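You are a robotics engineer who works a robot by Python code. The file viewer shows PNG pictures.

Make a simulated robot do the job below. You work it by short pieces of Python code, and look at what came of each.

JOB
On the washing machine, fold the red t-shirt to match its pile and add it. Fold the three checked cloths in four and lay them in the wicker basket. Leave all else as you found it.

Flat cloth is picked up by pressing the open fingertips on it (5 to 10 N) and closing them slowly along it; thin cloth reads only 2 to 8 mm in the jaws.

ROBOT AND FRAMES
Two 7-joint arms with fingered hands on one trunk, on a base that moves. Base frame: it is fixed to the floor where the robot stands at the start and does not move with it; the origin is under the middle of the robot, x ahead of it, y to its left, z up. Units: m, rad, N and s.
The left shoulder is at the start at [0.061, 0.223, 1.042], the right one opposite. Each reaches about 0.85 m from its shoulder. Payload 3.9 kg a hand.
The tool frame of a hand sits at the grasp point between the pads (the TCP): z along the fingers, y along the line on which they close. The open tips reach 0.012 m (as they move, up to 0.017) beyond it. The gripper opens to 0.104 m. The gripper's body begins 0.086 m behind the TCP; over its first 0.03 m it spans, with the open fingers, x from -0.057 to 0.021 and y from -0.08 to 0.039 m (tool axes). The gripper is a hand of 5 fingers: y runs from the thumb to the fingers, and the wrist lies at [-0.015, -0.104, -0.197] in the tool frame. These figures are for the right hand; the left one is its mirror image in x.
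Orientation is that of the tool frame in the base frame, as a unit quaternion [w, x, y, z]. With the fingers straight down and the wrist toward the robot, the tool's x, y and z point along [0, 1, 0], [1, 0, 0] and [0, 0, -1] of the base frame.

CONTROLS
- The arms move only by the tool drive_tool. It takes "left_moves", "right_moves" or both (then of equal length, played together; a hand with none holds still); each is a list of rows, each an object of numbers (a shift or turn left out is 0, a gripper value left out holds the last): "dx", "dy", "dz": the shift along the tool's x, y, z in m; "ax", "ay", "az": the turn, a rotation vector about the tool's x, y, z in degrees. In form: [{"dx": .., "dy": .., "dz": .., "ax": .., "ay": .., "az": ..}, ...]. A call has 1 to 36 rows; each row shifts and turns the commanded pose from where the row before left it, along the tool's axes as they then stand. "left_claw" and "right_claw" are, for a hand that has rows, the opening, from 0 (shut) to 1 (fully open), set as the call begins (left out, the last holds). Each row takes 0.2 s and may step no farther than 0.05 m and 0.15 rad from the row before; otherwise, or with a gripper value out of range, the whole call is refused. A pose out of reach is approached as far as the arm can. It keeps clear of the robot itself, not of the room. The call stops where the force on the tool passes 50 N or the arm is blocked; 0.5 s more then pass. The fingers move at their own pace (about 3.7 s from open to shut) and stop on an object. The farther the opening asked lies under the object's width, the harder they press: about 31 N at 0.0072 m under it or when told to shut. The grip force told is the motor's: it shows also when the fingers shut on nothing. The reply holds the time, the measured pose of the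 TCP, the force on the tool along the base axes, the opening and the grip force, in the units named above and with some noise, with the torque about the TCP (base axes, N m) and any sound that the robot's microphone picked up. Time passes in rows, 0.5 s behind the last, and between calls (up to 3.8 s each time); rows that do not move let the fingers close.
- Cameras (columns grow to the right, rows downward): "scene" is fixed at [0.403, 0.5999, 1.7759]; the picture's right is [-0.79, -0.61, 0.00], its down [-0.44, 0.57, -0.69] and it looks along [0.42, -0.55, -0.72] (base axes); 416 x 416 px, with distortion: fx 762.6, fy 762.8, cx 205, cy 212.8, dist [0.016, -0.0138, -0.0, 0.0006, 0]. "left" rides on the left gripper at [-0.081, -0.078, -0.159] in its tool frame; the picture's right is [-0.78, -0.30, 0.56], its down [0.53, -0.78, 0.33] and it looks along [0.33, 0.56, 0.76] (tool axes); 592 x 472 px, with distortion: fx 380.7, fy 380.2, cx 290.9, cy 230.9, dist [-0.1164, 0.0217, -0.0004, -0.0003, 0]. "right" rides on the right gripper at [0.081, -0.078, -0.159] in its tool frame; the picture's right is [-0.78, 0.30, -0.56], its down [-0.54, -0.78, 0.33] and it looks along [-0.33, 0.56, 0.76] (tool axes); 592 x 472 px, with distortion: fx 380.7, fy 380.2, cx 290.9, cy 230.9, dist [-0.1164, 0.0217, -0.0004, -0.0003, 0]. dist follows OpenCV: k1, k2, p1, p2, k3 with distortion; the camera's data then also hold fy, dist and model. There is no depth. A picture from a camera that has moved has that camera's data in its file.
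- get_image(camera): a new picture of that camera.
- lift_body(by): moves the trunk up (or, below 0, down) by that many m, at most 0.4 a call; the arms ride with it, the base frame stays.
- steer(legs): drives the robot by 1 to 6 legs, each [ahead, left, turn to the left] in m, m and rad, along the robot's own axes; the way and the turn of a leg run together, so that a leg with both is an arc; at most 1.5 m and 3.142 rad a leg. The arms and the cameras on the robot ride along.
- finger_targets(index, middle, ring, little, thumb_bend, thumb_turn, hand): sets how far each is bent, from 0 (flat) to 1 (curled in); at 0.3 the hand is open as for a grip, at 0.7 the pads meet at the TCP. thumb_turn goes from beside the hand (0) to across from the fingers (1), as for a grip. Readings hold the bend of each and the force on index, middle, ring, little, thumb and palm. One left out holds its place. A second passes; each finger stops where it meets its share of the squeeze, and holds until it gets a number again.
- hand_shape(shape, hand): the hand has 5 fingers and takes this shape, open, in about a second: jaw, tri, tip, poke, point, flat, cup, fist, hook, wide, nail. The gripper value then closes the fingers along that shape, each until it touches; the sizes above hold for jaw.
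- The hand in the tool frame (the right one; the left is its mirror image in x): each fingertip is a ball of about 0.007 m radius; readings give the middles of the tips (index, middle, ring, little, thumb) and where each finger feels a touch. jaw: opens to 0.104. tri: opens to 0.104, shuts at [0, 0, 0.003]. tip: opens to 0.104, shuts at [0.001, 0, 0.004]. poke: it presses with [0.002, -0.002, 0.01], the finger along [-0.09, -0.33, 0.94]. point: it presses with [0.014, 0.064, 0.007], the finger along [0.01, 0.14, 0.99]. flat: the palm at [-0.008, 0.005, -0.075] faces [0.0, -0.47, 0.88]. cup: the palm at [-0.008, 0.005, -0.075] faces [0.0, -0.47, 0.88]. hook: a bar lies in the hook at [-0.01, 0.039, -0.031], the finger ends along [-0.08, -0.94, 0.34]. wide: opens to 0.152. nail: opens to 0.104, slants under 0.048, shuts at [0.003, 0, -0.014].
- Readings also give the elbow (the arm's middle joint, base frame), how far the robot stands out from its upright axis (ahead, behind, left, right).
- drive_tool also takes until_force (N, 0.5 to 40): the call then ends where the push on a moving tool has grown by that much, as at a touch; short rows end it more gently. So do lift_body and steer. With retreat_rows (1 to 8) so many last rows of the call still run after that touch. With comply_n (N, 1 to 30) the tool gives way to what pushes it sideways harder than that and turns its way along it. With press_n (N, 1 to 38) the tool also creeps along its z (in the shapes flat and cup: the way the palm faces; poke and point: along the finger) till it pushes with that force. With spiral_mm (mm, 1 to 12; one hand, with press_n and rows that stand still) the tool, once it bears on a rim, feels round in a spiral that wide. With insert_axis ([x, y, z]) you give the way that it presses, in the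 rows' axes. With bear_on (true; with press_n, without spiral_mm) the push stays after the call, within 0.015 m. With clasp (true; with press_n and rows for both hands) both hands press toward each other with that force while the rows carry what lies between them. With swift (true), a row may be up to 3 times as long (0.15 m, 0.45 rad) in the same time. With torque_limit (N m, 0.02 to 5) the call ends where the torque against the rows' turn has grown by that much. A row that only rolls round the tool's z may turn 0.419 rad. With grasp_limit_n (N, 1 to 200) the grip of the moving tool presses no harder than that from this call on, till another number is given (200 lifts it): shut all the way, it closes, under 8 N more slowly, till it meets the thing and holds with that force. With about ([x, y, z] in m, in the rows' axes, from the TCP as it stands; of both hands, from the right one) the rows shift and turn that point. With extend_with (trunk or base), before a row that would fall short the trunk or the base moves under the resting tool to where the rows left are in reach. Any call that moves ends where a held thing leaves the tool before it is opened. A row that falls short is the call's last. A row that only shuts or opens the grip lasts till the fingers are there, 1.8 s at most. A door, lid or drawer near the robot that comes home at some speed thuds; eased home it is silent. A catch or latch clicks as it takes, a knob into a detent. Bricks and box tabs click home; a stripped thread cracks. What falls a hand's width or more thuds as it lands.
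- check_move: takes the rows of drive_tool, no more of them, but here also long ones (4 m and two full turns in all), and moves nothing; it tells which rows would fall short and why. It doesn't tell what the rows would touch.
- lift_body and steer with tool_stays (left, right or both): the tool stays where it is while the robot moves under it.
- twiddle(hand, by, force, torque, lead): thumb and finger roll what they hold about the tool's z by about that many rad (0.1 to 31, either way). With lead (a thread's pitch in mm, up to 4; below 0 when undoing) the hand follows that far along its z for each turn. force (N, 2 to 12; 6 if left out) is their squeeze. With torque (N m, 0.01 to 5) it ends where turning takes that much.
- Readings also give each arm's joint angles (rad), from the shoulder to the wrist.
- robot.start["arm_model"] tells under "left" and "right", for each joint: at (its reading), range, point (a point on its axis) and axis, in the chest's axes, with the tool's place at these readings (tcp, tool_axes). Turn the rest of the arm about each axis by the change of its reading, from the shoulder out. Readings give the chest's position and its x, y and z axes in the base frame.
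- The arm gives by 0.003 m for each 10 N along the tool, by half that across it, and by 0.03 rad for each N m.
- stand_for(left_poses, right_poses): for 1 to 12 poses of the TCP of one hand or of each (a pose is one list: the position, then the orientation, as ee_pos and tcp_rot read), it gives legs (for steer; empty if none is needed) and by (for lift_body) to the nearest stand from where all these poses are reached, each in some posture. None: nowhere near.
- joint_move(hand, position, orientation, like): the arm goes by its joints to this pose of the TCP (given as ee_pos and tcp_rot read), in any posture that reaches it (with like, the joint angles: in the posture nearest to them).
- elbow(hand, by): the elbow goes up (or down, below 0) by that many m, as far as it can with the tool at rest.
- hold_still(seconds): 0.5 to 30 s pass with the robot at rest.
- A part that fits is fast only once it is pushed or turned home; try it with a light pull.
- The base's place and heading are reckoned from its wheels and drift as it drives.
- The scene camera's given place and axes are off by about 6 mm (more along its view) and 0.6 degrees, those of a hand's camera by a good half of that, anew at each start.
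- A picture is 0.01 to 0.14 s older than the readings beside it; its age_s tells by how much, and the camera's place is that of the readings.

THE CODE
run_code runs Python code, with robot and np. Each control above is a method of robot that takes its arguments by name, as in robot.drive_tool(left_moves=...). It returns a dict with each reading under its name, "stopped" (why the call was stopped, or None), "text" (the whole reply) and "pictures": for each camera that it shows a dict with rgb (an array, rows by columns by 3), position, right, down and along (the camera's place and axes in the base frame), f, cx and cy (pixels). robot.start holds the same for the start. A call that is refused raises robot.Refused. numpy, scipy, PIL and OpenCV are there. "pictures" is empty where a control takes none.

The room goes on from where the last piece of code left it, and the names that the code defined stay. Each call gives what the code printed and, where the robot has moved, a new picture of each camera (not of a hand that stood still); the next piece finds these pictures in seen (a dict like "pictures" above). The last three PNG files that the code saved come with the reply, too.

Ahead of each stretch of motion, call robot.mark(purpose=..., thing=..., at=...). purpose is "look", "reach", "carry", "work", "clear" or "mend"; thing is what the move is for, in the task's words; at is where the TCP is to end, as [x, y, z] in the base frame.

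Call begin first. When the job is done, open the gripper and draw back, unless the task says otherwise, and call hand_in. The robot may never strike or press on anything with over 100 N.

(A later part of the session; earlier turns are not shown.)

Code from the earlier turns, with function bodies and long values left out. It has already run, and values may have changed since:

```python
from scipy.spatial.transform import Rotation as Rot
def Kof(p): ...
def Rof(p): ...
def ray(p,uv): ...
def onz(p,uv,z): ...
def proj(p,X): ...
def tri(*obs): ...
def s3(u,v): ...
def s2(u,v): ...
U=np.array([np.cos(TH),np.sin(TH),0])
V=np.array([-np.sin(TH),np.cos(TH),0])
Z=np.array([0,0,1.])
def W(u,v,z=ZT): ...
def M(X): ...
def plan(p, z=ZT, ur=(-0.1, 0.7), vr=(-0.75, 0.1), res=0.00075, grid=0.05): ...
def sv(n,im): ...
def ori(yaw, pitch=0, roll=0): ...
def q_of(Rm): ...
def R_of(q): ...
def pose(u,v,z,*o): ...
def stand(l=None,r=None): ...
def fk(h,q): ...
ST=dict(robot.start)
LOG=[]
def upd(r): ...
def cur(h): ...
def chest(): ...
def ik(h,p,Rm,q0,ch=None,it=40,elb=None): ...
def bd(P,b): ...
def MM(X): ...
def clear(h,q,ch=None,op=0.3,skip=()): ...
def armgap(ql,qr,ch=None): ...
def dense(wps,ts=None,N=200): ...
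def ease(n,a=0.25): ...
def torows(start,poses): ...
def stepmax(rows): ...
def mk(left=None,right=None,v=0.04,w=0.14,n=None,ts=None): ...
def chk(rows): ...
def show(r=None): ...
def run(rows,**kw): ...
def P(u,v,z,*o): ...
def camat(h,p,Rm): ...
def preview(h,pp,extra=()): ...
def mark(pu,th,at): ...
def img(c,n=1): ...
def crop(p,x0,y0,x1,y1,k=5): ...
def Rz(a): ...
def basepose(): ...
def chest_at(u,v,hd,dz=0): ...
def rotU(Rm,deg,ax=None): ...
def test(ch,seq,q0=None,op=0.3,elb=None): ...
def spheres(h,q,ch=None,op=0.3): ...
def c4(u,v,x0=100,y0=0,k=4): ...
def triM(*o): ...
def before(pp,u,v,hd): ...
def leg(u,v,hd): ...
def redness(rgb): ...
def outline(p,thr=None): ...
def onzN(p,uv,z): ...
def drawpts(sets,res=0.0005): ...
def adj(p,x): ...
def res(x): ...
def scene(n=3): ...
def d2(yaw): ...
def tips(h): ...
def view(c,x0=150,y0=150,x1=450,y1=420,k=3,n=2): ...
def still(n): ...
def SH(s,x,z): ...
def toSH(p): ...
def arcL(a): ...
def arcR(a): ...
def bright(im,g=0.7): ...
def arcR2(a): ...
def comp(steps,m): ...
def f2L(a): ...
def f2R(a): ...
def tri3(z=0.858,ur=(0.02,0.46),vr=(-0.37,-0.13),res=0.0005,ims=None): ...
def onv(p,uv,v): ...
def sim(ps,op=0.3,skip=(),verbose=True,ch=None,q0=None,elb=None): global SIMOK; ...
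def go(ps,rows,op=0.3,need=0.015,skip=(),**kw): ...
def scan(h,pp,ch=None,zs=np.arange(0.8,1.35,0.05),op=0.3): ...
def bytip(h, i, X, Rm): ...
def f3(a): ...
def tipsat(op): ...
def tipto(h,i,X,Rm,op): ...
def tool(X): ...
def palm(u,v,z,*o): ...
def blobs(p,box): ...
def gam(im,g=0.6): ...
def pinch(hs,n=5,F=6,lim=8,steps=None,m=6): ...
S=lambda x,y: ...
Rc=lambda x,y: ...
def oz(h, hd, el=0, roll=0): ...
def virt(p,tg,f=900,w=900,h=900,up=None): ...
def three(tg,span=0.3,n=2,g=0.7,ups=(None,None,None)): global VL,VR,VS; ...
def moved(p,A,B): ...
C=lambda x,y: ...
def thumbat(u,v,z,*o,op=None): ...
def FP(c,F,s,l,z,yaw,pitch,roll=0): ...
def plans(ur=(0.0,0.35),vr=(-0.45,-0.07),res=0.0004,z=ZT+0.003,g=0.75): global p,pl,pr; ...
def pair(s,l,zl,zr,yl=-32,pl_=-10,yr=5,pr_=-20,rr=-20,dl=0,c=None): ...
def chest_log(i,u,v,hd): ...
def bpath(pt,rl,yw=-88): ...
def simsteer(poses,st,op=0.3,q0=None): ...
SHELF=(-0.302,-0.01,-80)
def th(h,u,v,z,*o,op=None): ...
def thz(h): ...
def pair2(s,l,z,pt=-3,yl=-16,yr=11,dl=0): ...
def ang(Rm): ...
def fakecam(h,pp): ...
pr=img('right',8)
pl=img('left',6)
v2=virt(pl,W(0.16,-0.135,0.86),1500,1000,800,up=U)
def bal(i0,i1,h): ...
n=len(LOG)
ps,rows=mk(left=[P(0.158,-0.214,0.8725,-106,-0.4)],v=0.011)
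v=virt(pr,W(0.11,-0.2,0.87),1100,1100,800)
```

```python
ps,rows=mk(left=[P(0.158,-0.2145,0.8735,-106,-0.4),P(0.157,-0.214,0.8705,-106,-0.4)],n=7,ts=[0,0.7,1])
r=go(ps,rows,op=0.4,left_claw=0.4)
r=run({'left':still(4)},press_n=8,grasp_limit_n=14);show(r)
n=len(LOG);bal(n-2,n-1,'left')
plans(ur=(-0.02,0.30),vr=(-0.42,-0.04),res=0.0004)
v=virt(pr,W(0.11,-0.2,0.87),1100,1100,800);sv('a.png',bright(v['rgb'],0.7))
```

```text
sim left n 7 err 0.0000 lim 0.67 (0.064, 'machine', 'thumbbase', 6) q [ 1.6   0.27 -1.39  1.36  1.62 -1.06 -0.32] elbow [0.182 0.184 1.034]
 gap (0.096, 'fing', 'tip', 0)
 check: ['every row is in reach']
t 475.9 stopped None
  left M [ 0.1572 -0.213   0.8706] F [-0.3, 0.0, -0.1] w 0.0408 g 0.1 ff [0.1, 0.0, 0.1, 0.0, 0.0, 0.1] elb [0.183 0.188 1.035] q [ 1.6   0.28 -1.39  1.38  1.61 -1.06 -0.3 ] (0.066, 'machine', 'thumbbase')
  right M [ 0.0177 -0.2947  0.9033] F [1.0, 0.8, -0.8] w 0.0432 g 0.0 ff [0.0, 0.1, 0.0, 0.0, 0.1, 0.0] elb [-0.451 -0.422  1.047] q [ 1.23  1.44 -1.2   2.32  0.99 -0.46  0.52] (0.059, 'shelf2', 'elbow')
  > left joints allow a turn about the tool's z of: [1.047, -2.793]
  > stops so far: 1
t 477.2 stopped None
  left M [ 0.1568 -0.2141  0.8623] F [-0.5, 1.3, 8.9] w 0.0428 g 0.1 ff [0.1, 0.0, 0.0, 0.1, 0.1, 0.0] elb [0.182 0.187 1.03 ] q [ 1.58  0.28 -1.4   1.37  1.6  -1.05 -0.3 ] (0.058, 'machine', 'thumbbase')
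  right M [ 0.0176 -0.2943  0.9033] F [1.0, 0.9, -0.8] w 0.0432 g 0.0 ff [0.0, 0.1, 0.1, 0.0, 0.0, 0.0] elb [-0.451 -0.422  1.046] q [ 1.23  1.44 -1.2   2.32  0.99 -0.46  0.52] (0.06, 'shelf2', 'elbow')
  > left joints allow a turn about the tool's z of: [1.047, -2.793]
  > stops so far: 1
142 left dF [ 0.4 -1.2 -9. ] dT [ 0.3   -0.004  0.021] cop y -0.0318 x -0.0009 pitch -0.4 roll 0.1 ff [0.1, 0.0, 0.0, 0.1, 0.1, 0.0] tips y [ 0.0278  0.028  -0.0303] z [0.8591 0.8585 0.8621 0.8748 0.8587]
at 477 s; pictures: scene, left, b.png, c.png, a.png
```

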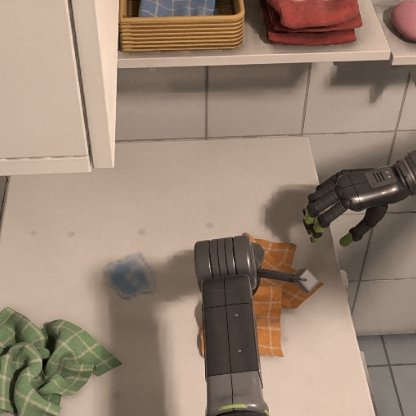

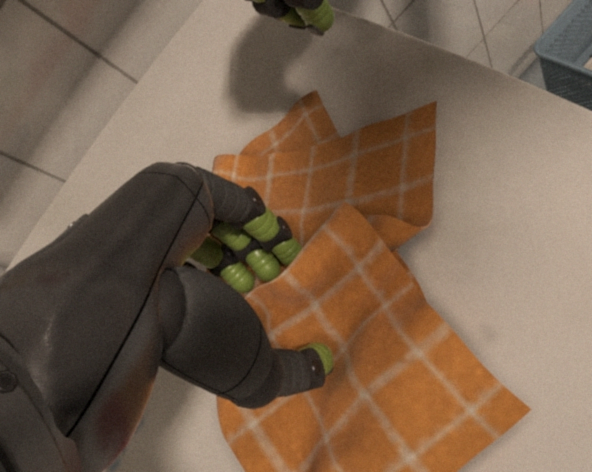

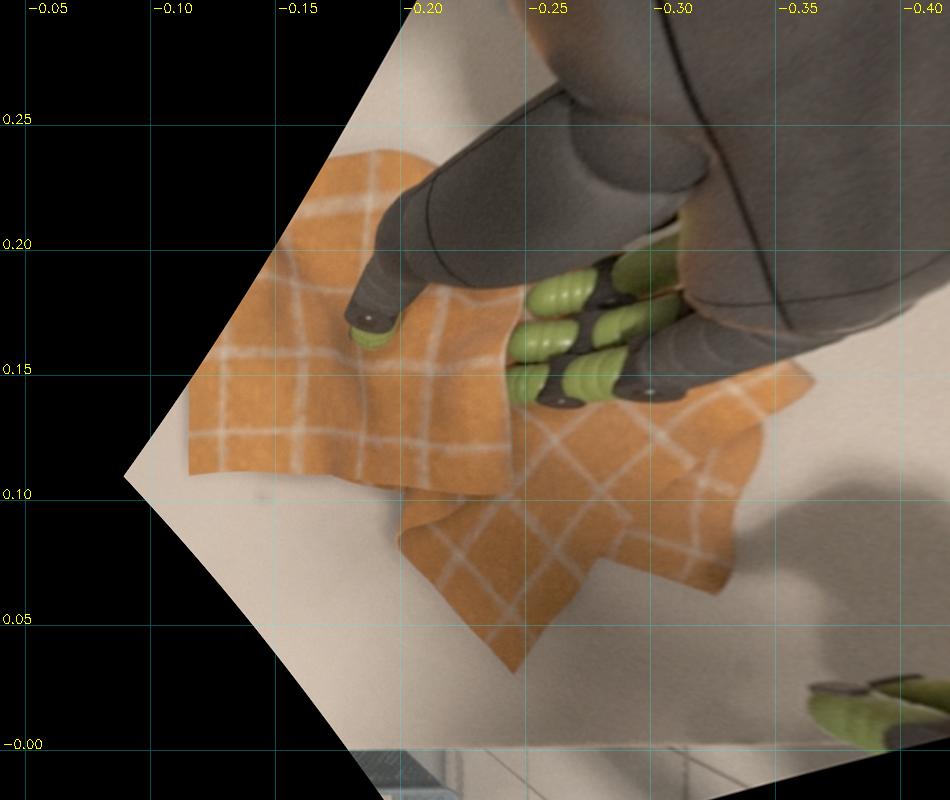

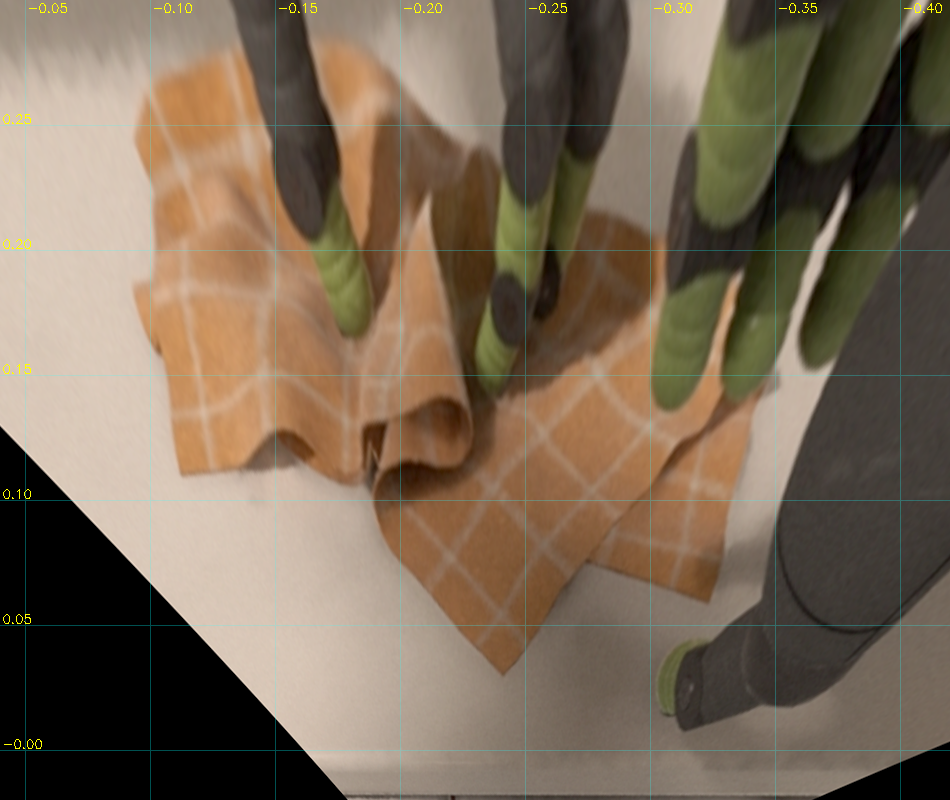

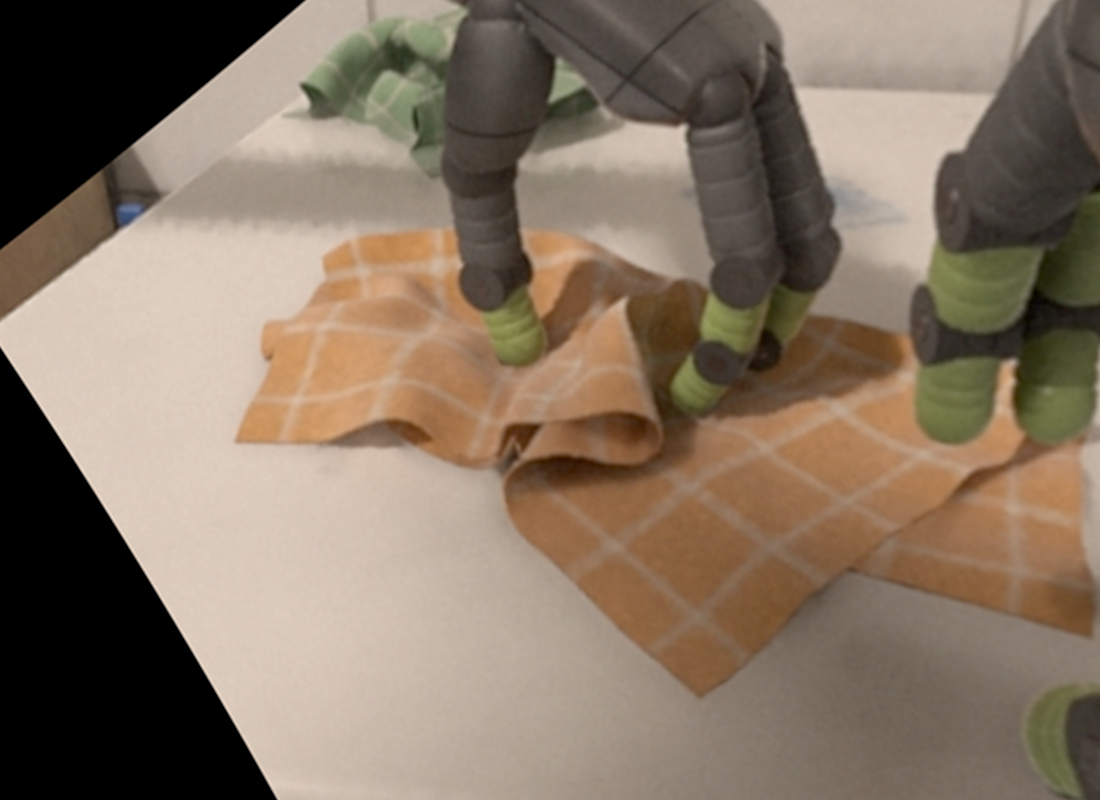

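```python
r=run({'left':still(8)},press_n=8,left_claw=0);show(r);print(ST['left_fingertips'])
plans(ur=(-0.02,0.30),vr=(-0.42,-0.04),res=0.0004)
v=virt(pr,W(0.11,-0.2,0.87),1100,1100,800);sv('a.png',bright(v['rgb'],0.7))
```

```text
t 481.2 stopped None
  left M [ 0.1565 -0.214   0.8627] F [-0.9, 0.0, 8.6] w 0.0 g 14.6 ff [0.0, 0.0, 0.1, 0.1, 0.8, 0.1] elb [0.182 0.187 1.029] q [ 1.58  0.28 -1.4   1.37  1.6  -1.05 -0.3 ] (0.058, 'machine', 'thumbbase')
  right M [ 0.0174 -0.2945  0.9035] F [0.9, 1.0, -0.9] w 0.0432 g 0.0 ff [0.0, 0.0, 0.1, 0.1, 0.1, 0.0] elb [-0.451 -0.422  1.046] q [ 1.23  1.44 -1.2   2.32  0.99 -0.46  0.52] (0.06, 'shelf2', 'elbow')
  > left joints allow a turn about the tool's z of: [1.047, -2.793]
  > stops so far: 1
[[-0.0036, 0.0042, 0.0054], [0.0113, 0.0041, 0.0033], [0.0282, -0.0001, -0.0011], [0.0429, 0.0021, -0.0119], [0.0006, -0.0102, 0.0042]]
at 481 s; pictures: scene, left, b.png, c.png, a.png
```

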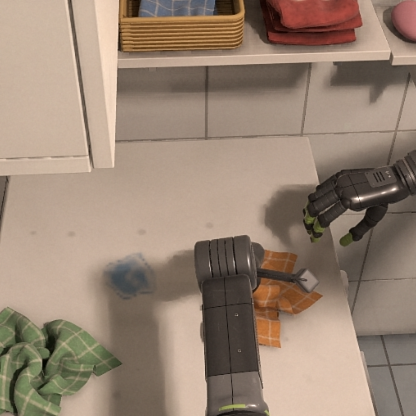

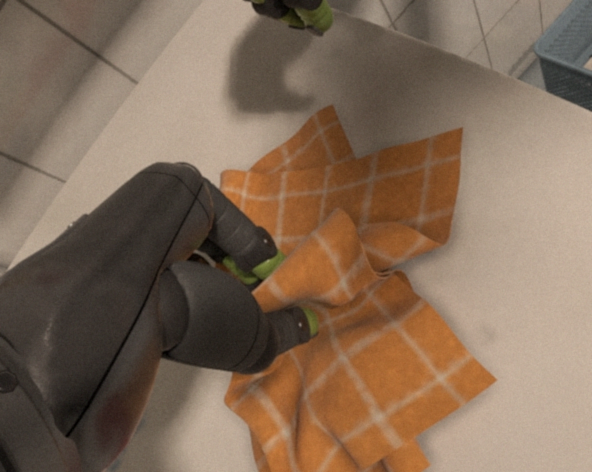

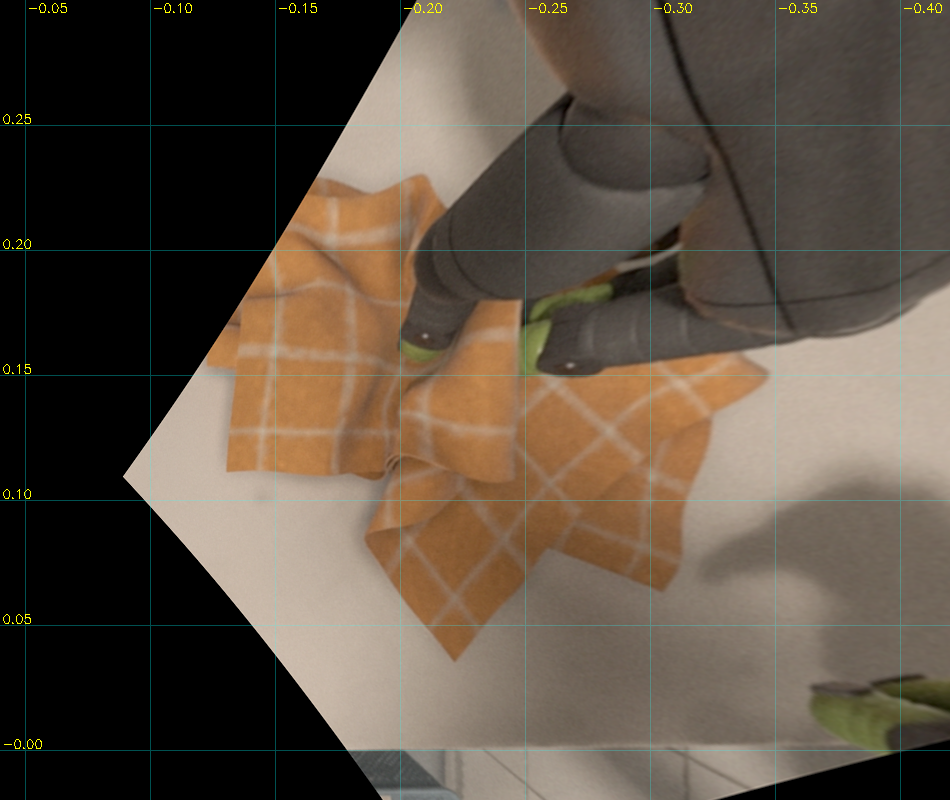

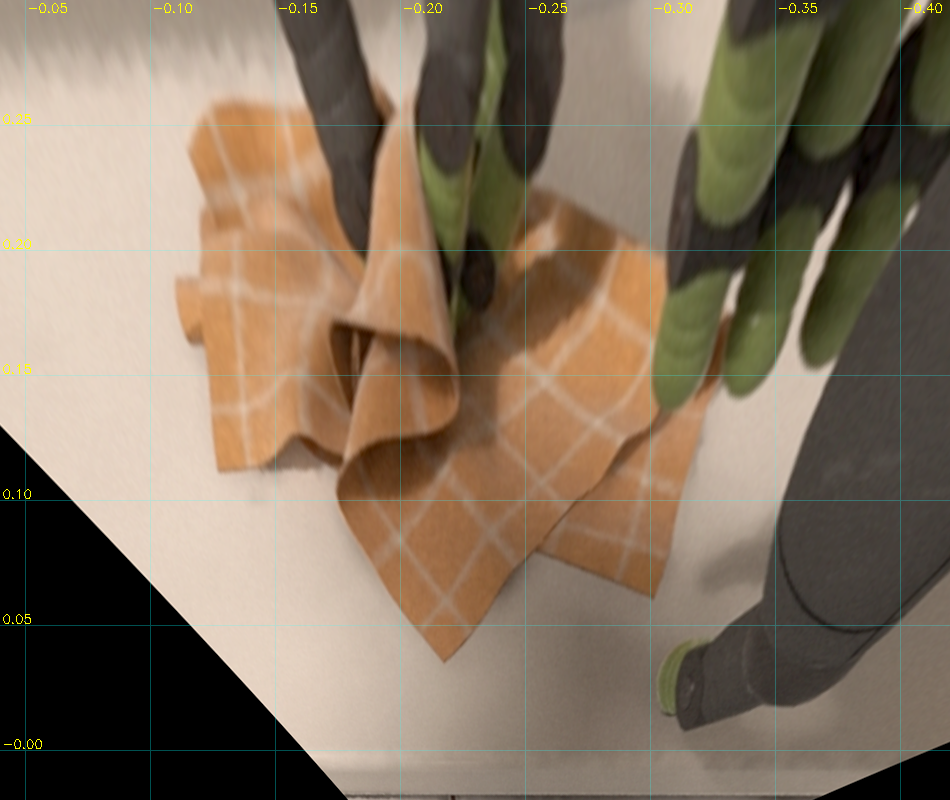

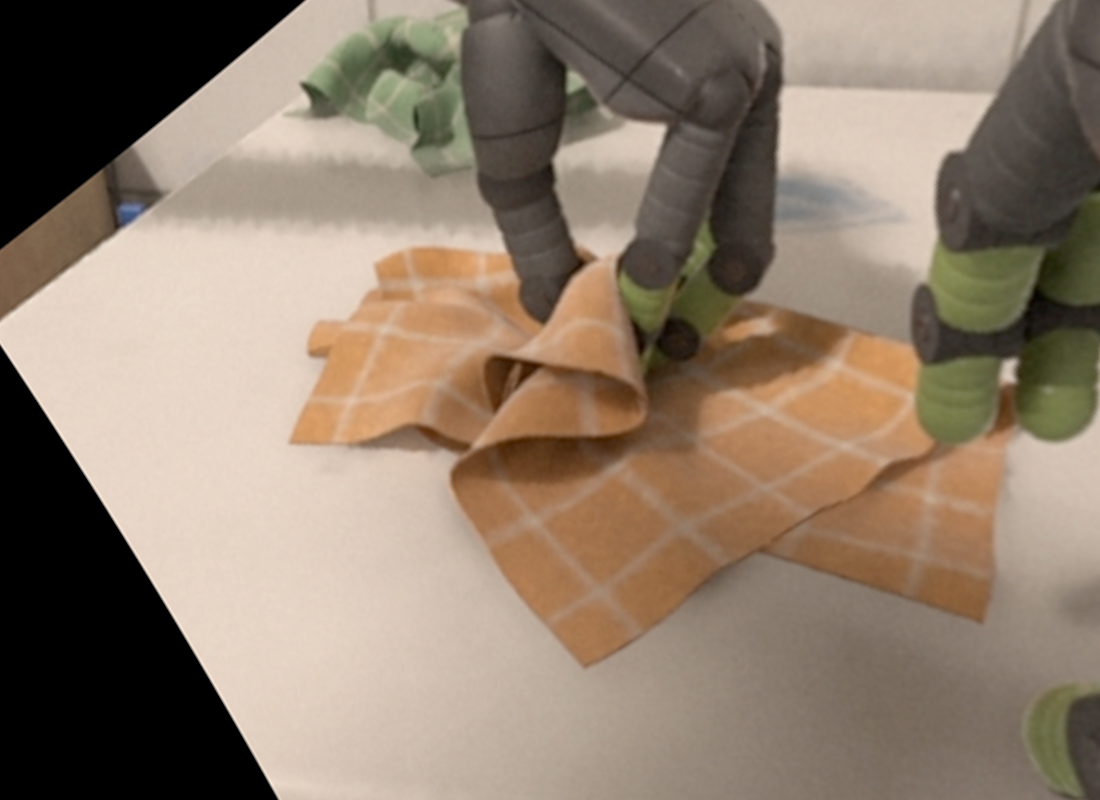

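```python
mark('work','orange checked cloth',W(0.157,-0.214,1.0))
ps,rows=mk(left=[P(0.157,-0.214,0.915,-106,-0.5)],v=0.013)
r=go(ps,rows,op=0.0)
plans(ur=(-0.02,0.30),vr=(-0.42,-0.04),res=0.0004)
v=virt(pr,W(0.11,-0.2,0.87),1100,1100,800);sv('a.png',bright(v['rgb'],0.7))
```

```text
sim left n 6 err 0.0002 lim 0.67 (0.061, 'machine', 'thumbbase', 0) q [ 1.66  0.26 -1.35  1.35  1.66 -1.13 -0.3 ] elbow [0.181 0.181 1.056]
 gap (0.096, 'fing', 'tip', 0)
 check: ['every row is in reach']
t 482.8 stopped None
  left M [ 0.1576 -0.2141  0.9102] F [-0.1, 0.1, -0.6] w 0.0 g 14.1 ff [0.0, 0.0, 0.0, 0.0, 0.1, 0.1] elb [0.184 0.183 1.051] q [ 1.65  0.26 -1.34  1.35  1.66 -1.14 -0.3 ] (0.1, 'sink', 'elbow')
  right M [ 0.0177 -0.2947  0.9034] F [0.8, 1.0, -1.0] w 0.0432 g 0.0 ff [0.0, 0.0, 0.0, 0.0, 0.1, 0.0] elb [-0.451 -0.422  1.047] q [ 1.23  1.44 -1.2   2.32  0.99 -0.46  0.52] (0.059, 'shelf2', 'elbow')
  > left joints allow a turn about the tool's z of: [1.047, -2.793]
  > stops so far: 1
at 483 s; pictures: scene, left, b.png, c.png, a.png
```

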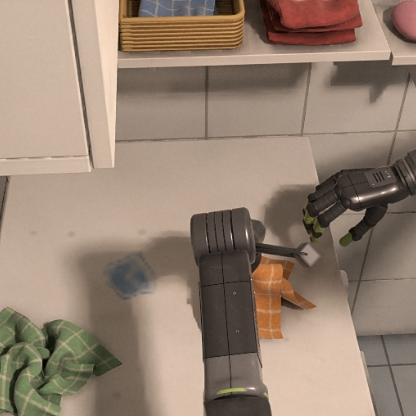

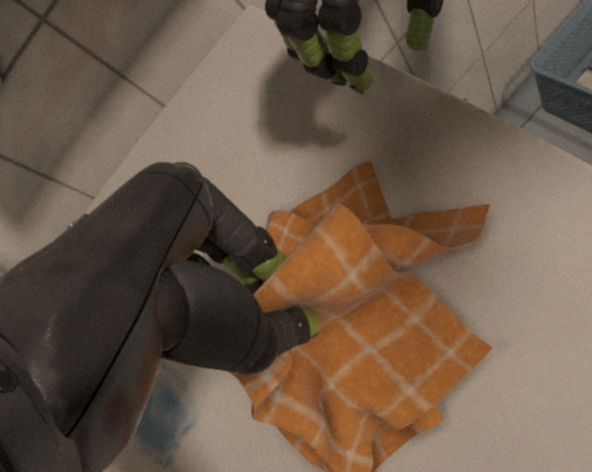

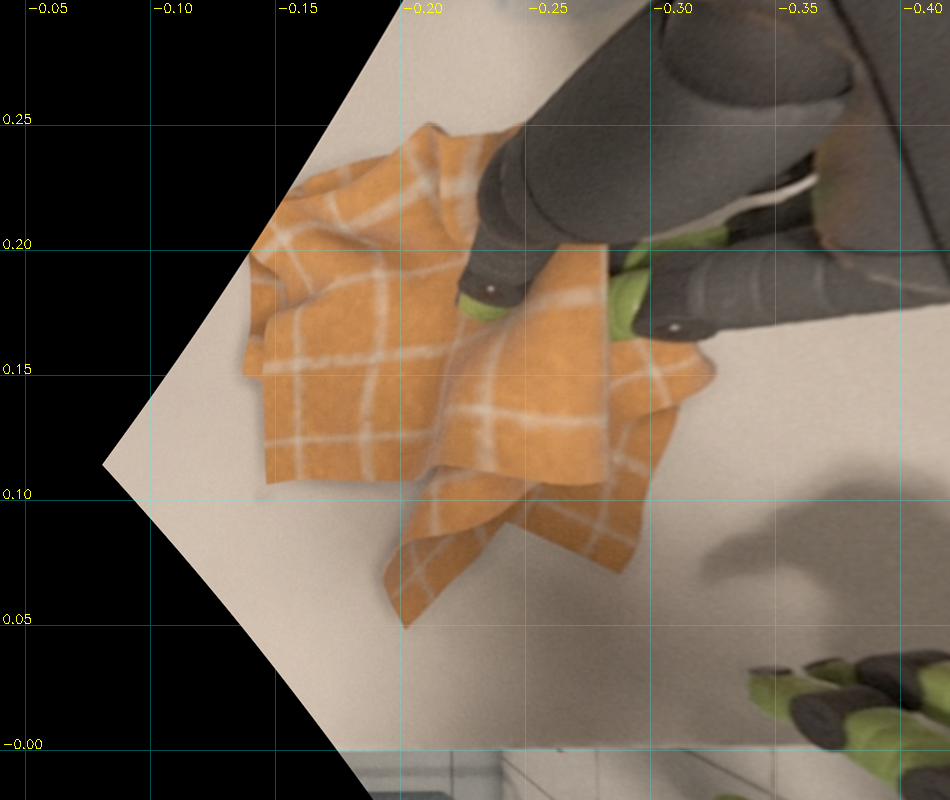

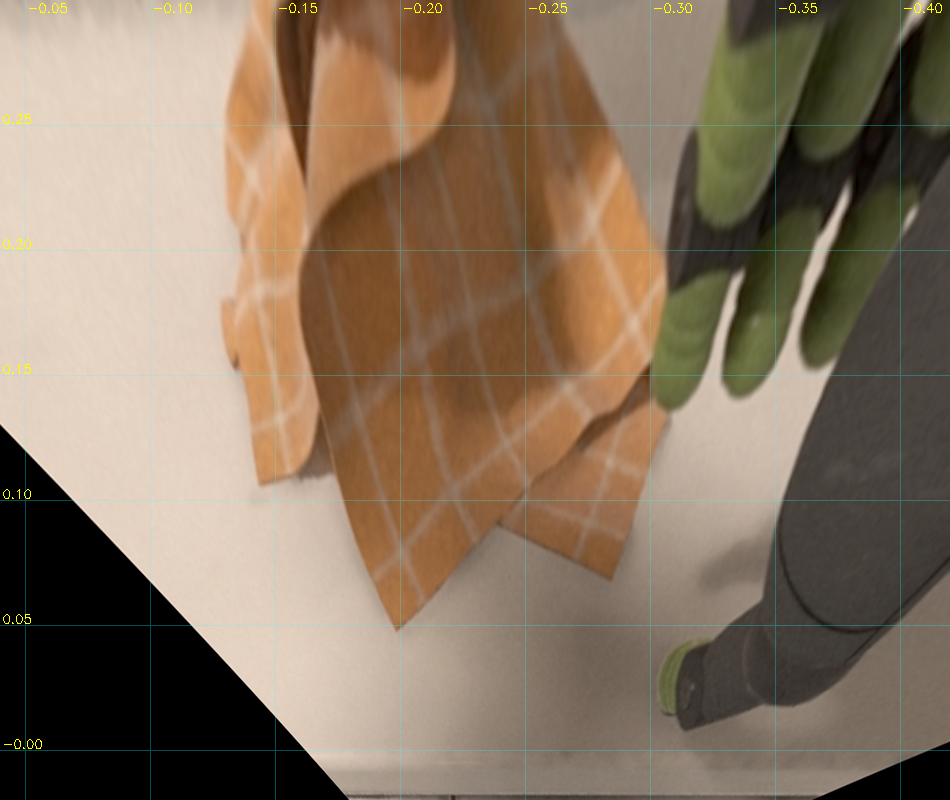

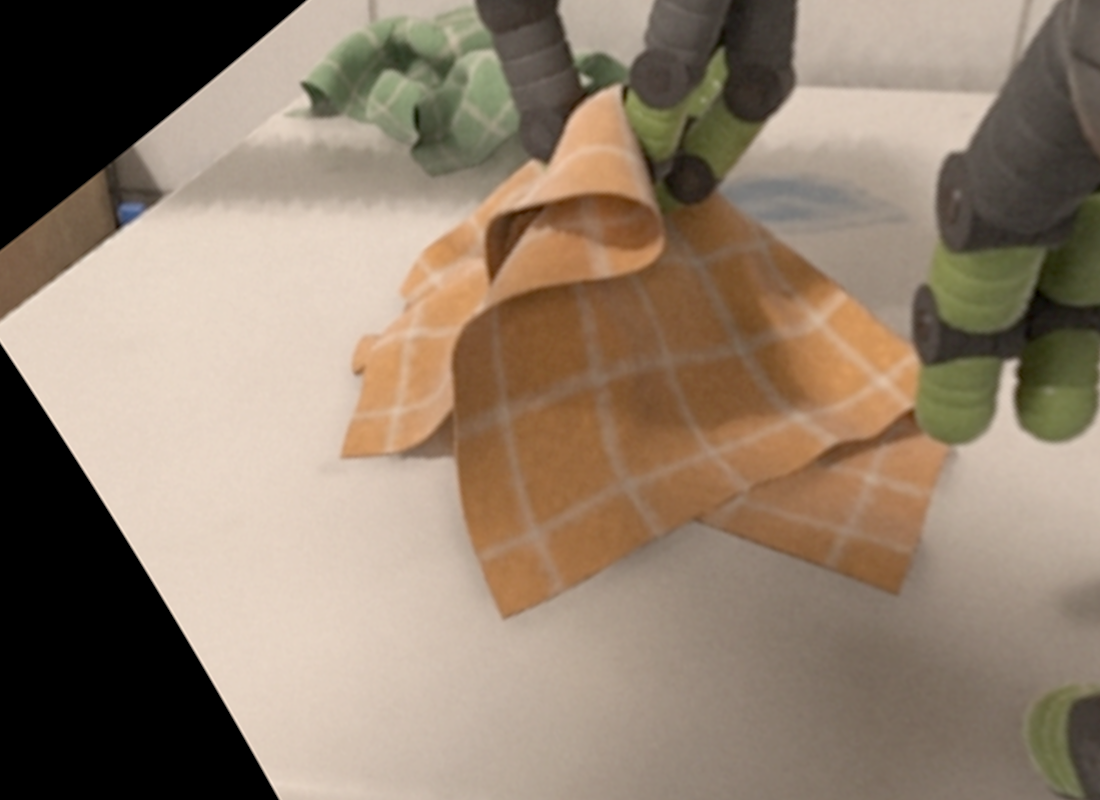

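```python
ps,rows=mk(left=[P(0.157,-0.214,1.0,-104,-2)],right=[P(0.0,-0.35,0.93,6,-30)],v=0.016)
r=go(ps,rows,op=0.3)
robot.get_image(camera='scene')
three(W(0.157,-0.214,0.95),0.30,n=1)
```

```text
sim left n 7 err 0.0001 lim 0.65 (0.102, 'sink', 'elbow', 0) q [ 1.79  0.25 -1.27  1.32  1.72 -1.23 -0.24] elbow [0.18  0.177 1.098]
 sim right n 7 err 0.0002 lim 0.20 (0.06, 'shelf2', 'elbow', 0) q [ 1.27  1.57 -1.2   2.23  1.4  -0.35  0.13] elbow [-0.488 -0.41   1.066]
 gap (0.104, 'fing', 'fing', 0)
 check: ['every row is in reach']
t 485.1 stopped None
  left M [ 0.1565 -0.2137  1.0005] F [-0.1, 0.1, -0.2] w 0.0 g 13.8 ff [0.0, 0.1, 0.0, 0.0, 0.1, 0.1] elb [0.182 0.18  1.098] q [ 1.79  0.26 -1.27  1.33  1.72 -1.23 -0.23] (0.105, 'cupboard', 'fore')
  right M [ 0.0001 -0.3505  0.9298] F [1.2, 1.1, -0.8] w 0.0432 g 0.2 ff [0.0, 0.1, 0.1, 0.1, 0.0, 0.0] elb [-0.488 -0.408  1.068] q [ 1.26  1.58 -1.18  2.23  1.41 -0.36  0.13] (0.073, 'shelf2', 'elbow')
  > left joints allow a turn about the tool's z of: [1.047, -2.618]
  > right joints allow a turn about the tool's z of: [0.0, 0.0]
  > stops so far: 1
at 486 s; pictures: scene, right, left, a.png, b.png, c.png
```

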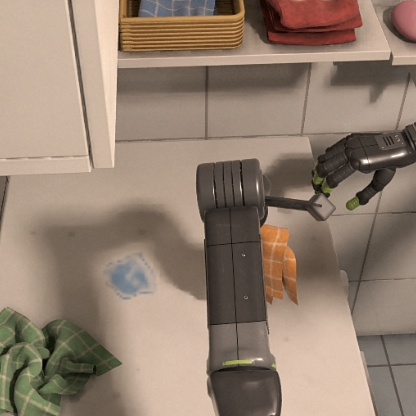

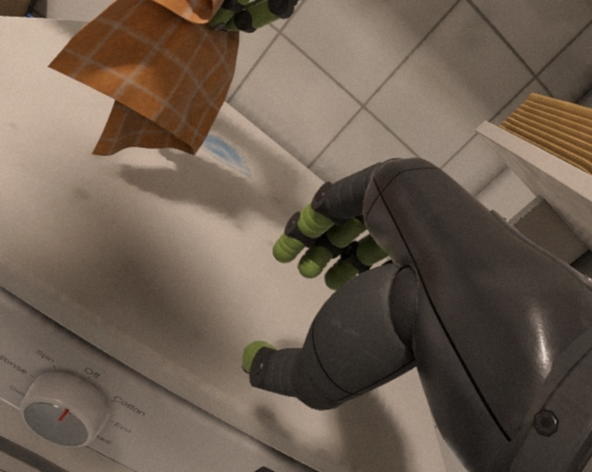

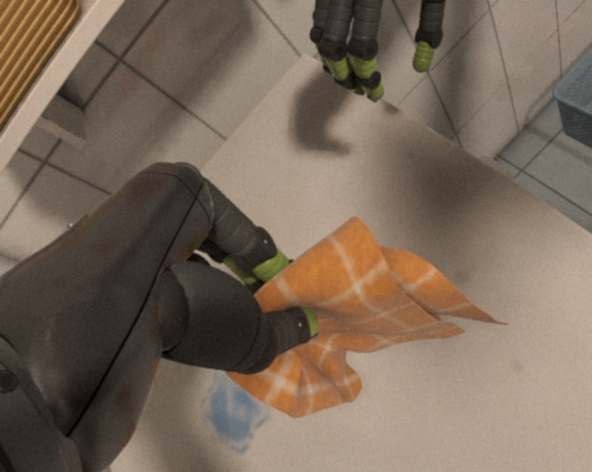

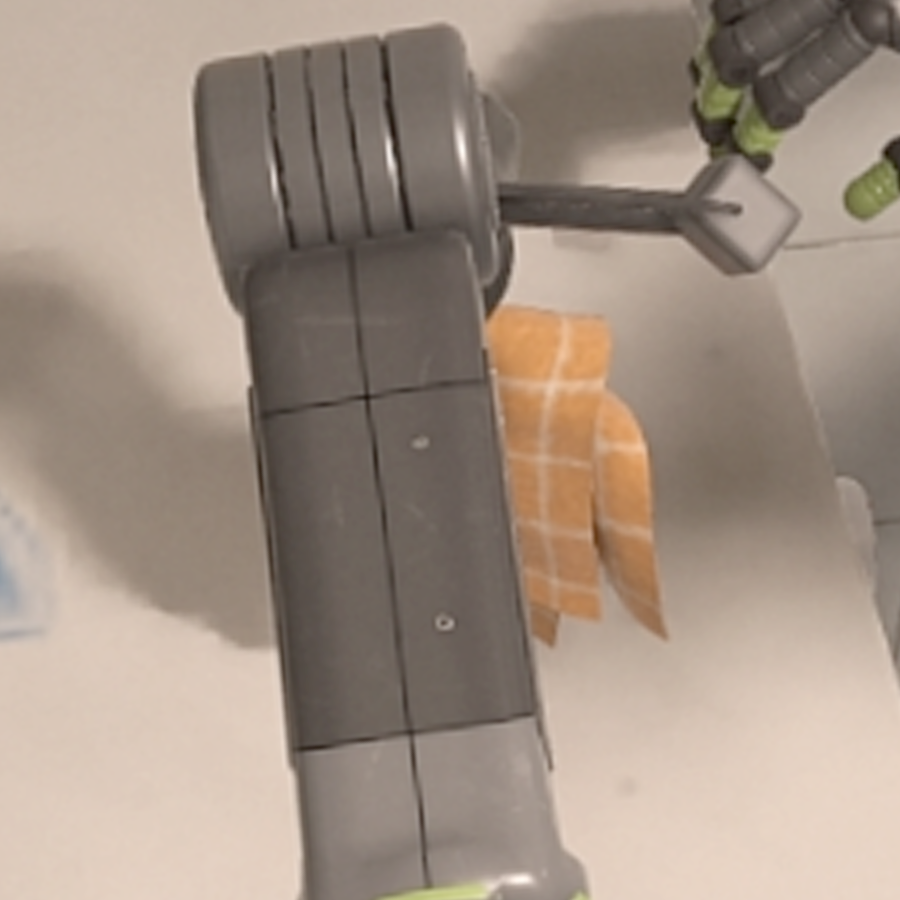

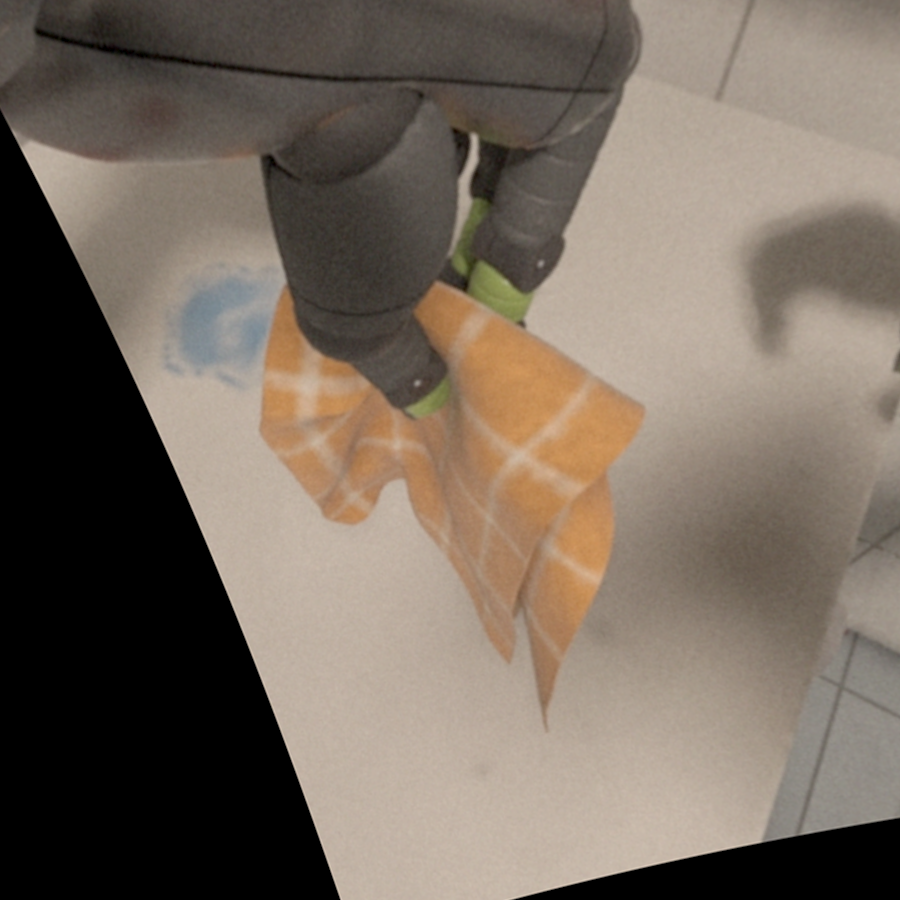

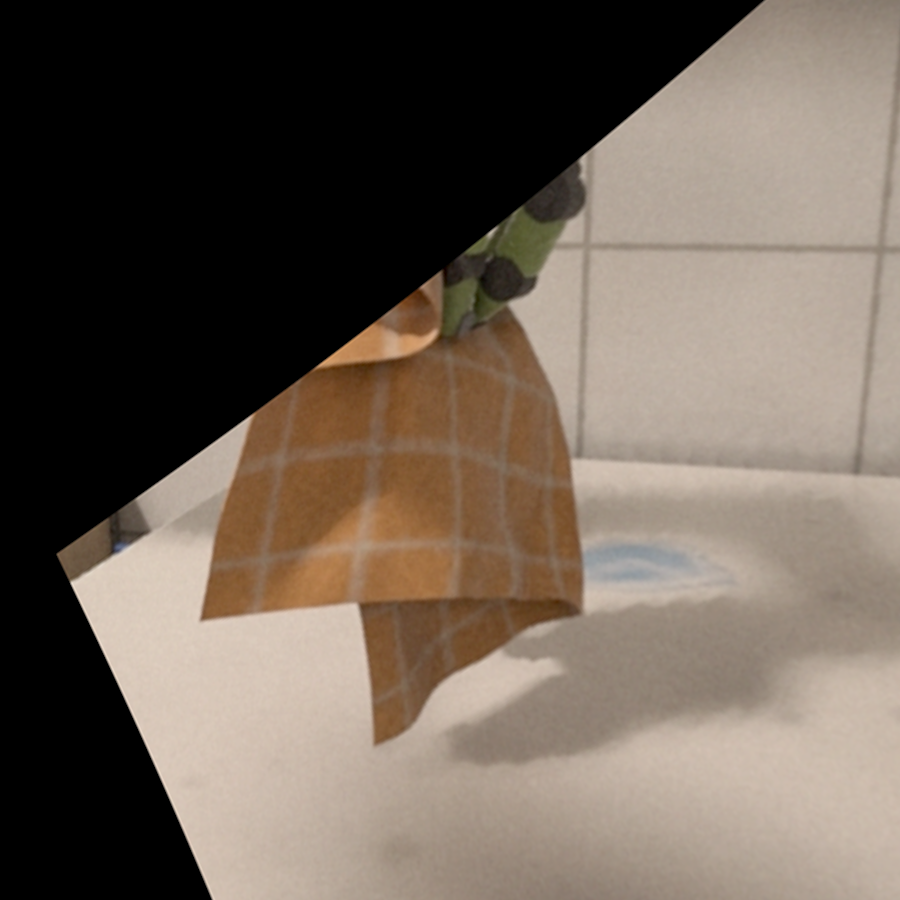

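```python
print('outer R',triM((VS,(666,640)),(VL,(548,730)),(VR,(202,620))))
print('outer L',triM((VS,(600,620)),(VL,(512,662))))
print('inner',triM((VS,(553,645)),(VR,(375,745))))
print('ridge tip',triM((VS,(608,320)),(VL,(643,410))))
print(M(cur('left')[0]))
```

```text
outer R (array([ 0.0903, -0.1566,  0.9112]), [0.0033, 0.0036, 0.0017])
outer L (array([ 0.1099, -0.1768,  0.896 ]), [0.0011, 0.0011])
inner (array([ 0.1226, -0.1971,  0.8585]), [0.0005, 0.0005])
ridge tip (array([ 0.1042, -0.2275,  0.9935]), [0.0024, 0.0024])
[ 0.1565 -0.2137  1.0005]
at 486 s; pictures: none, as the robot has not moved
```

```python
three(W(0.14,-0.2,0.93),0.24,n=3)
```

```text
at 486 s; pictures: a.png, b.png, c.png
```

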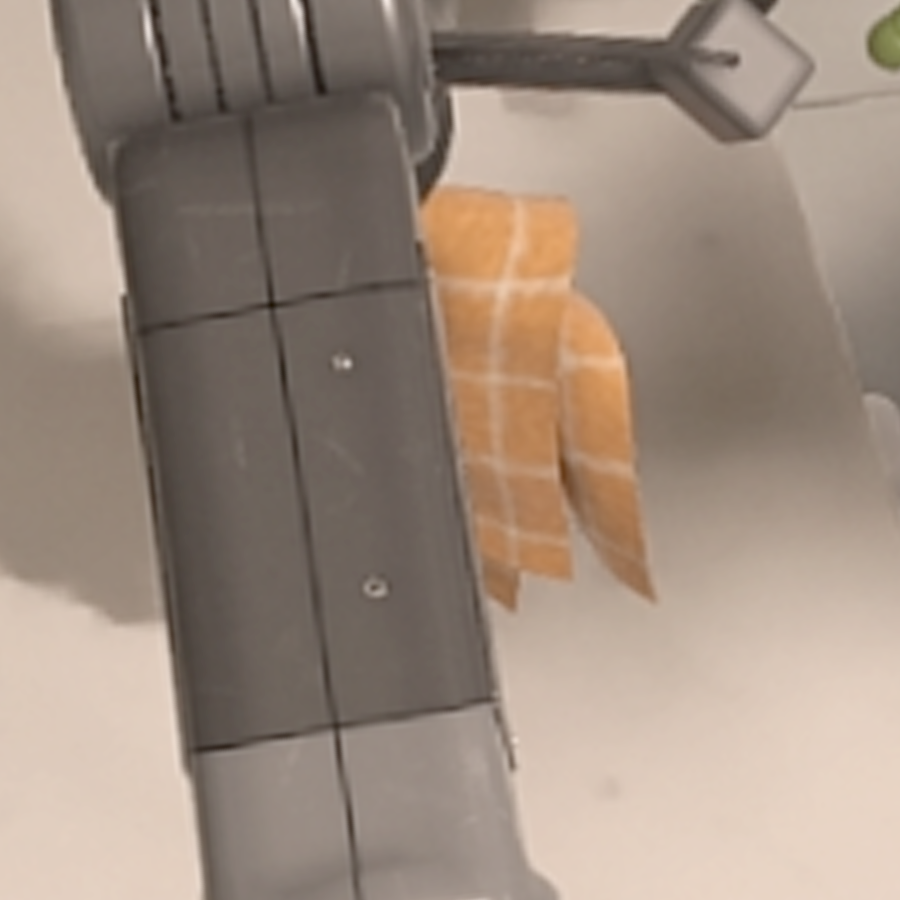

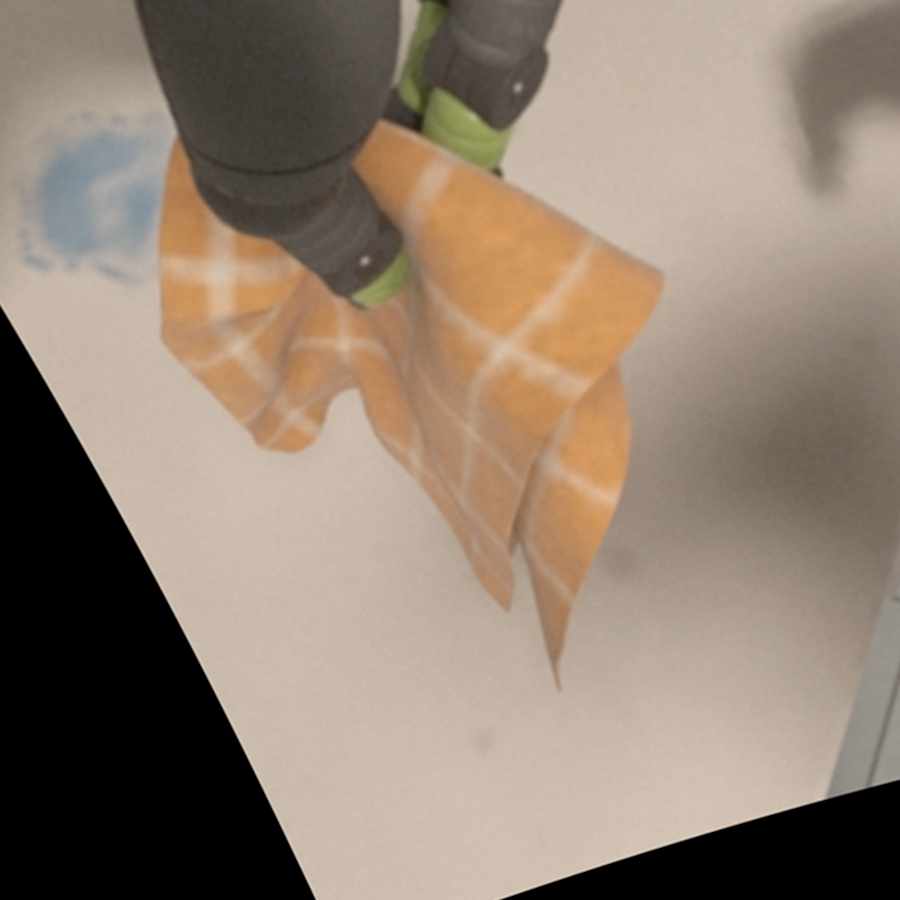

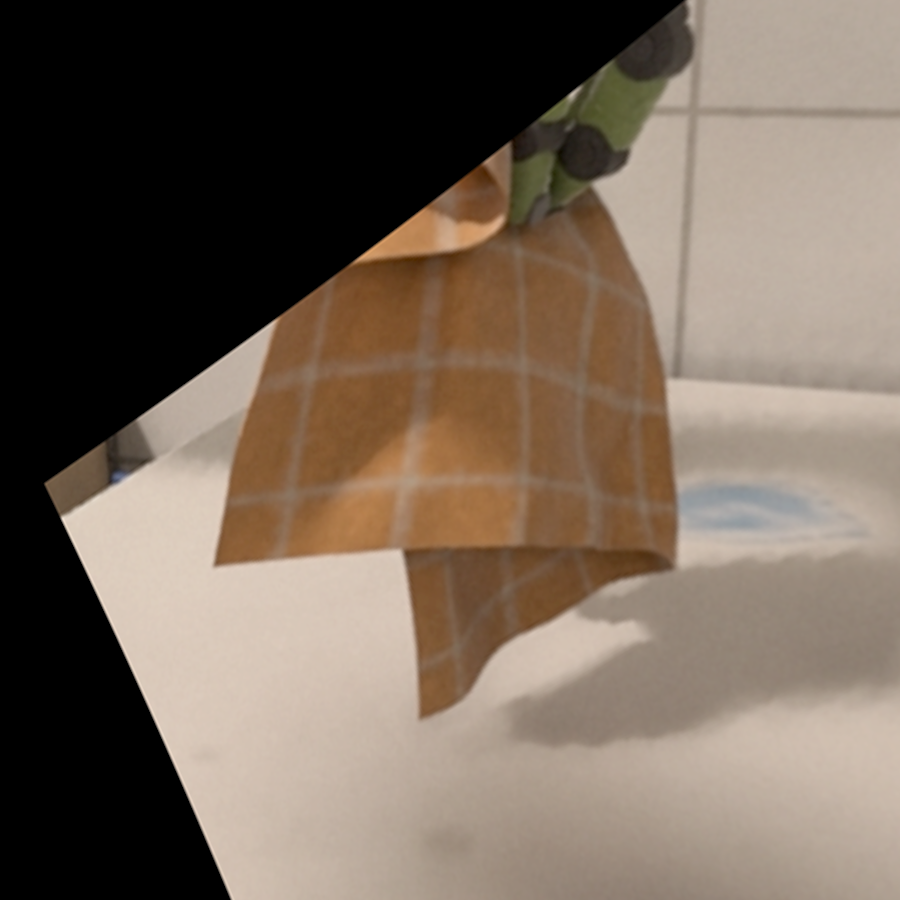

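```python
for pp in [P(0.16,-0.24,1.02,-100,-6,20),P(0.165,-0.24,1.02,-100,-6,30),P(0.17,-0.24,1.02,-100,-6,40)]:
    ps,rows=mk(left=[pp],v=0.02,w=0.08);sim(ps,0.0);chk(rows)
ch=chest_at(*SHELF) if True else None
```

```text
sim left n 6 err 0.0002 lim 0.66 (0.108, 'cupboard', 'fore', 0) q [ 1.88  0.26 -1.38  1.53  1.36 -1.07  0.01] elbow [0.177 0.181 1.124]
 gap (0.148, 'fing', 'fing', 4)
 check: ['every row is in reach']
 sim left n 9 err 0.0002 lim 0.66 (0.107, 'cupboard', 'fore', 0) q [ 1.9   0.27 -1.43  1.63  1.16 -1.06  0.1 ] elbow [0.177 0.184 1.131]
 gap (0.146, 'fing', 'fing', 8)
 check: ['every row is in reach']
 sim left n 11 err 0.0001 lim 0.66 (0.107, 'cupboard', 'fore', 0) q [ 1.92  0.26 -1.49  1.71  0.96 -1.08  0.19] elbow [0.176 0.183 1.134]
 gap (0.145, 'fing', 'fing', 9)
 check: ['every row is in reach']
at 486 s; pictures: scene
```

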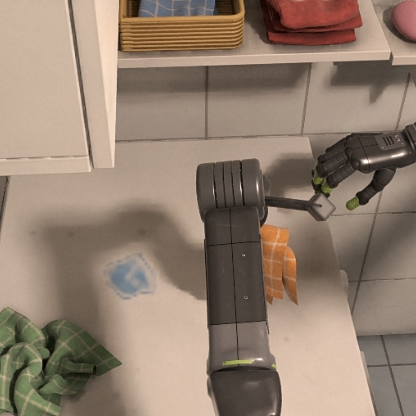

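```python
pp=P(0.175,-0.245,1.015,-100,-6,30)
mark('carry','orange checked cloth',W(0.24,-0.63,1.145))
ps,rows=mk(left=[pp],v=0.02,w=0.07)
r=go(ps,rows,op=0.0)
for i in range(4): robot.get_image(camera='scene')
three(W(0.165,-0.235,0.95),0.26,n=1)
```

```text
sim left n 10 err 0.0001 lim 0.66 (0.106, 'cupboard', 'fore', 0) q [ 1.89  0.26 -1.44  1.59  1.16 -1.04  0.07] elbow [0.177 0.181 1.126]
 gap (0.15, 'fing', 'fing', 8)
 check: ['every row is in reach']
t 487.8 stopped None
  left M [ 0.1751 -0.2445  1.0151] F [-0.3, -0.5, -0.2] w 0.0 g 13.9 ff [0.0, 0.0, 0.1, 0.0, 0.0, 0.0] elb [0.178 0.184 1.127] q [ 1.88  0.26 -1.44  1.6   1.16 -1.04  0.08] (0.173, 'cupboard', 'fore')
  right M [-0.0003 -0.3502  0.9299] F [0.9, 1.1, -0.8] w 0.0432 g 0.0 ff [0.0, 0.0, 0.1, 0.1, 0.1, 0.1] elb [-0.489 -0.407  1.069] q [ 1.25  1.58 -1.18  2.23  1.4  -0.34  0.13] (0.074, 'shelf2', 'elbow')
  > left joints allow a turn about the tool's z of: [1.745, -2.443]
  > stops so far: 1
at 488 s; pictures: scene, left, a.png, b.png, c.png
```

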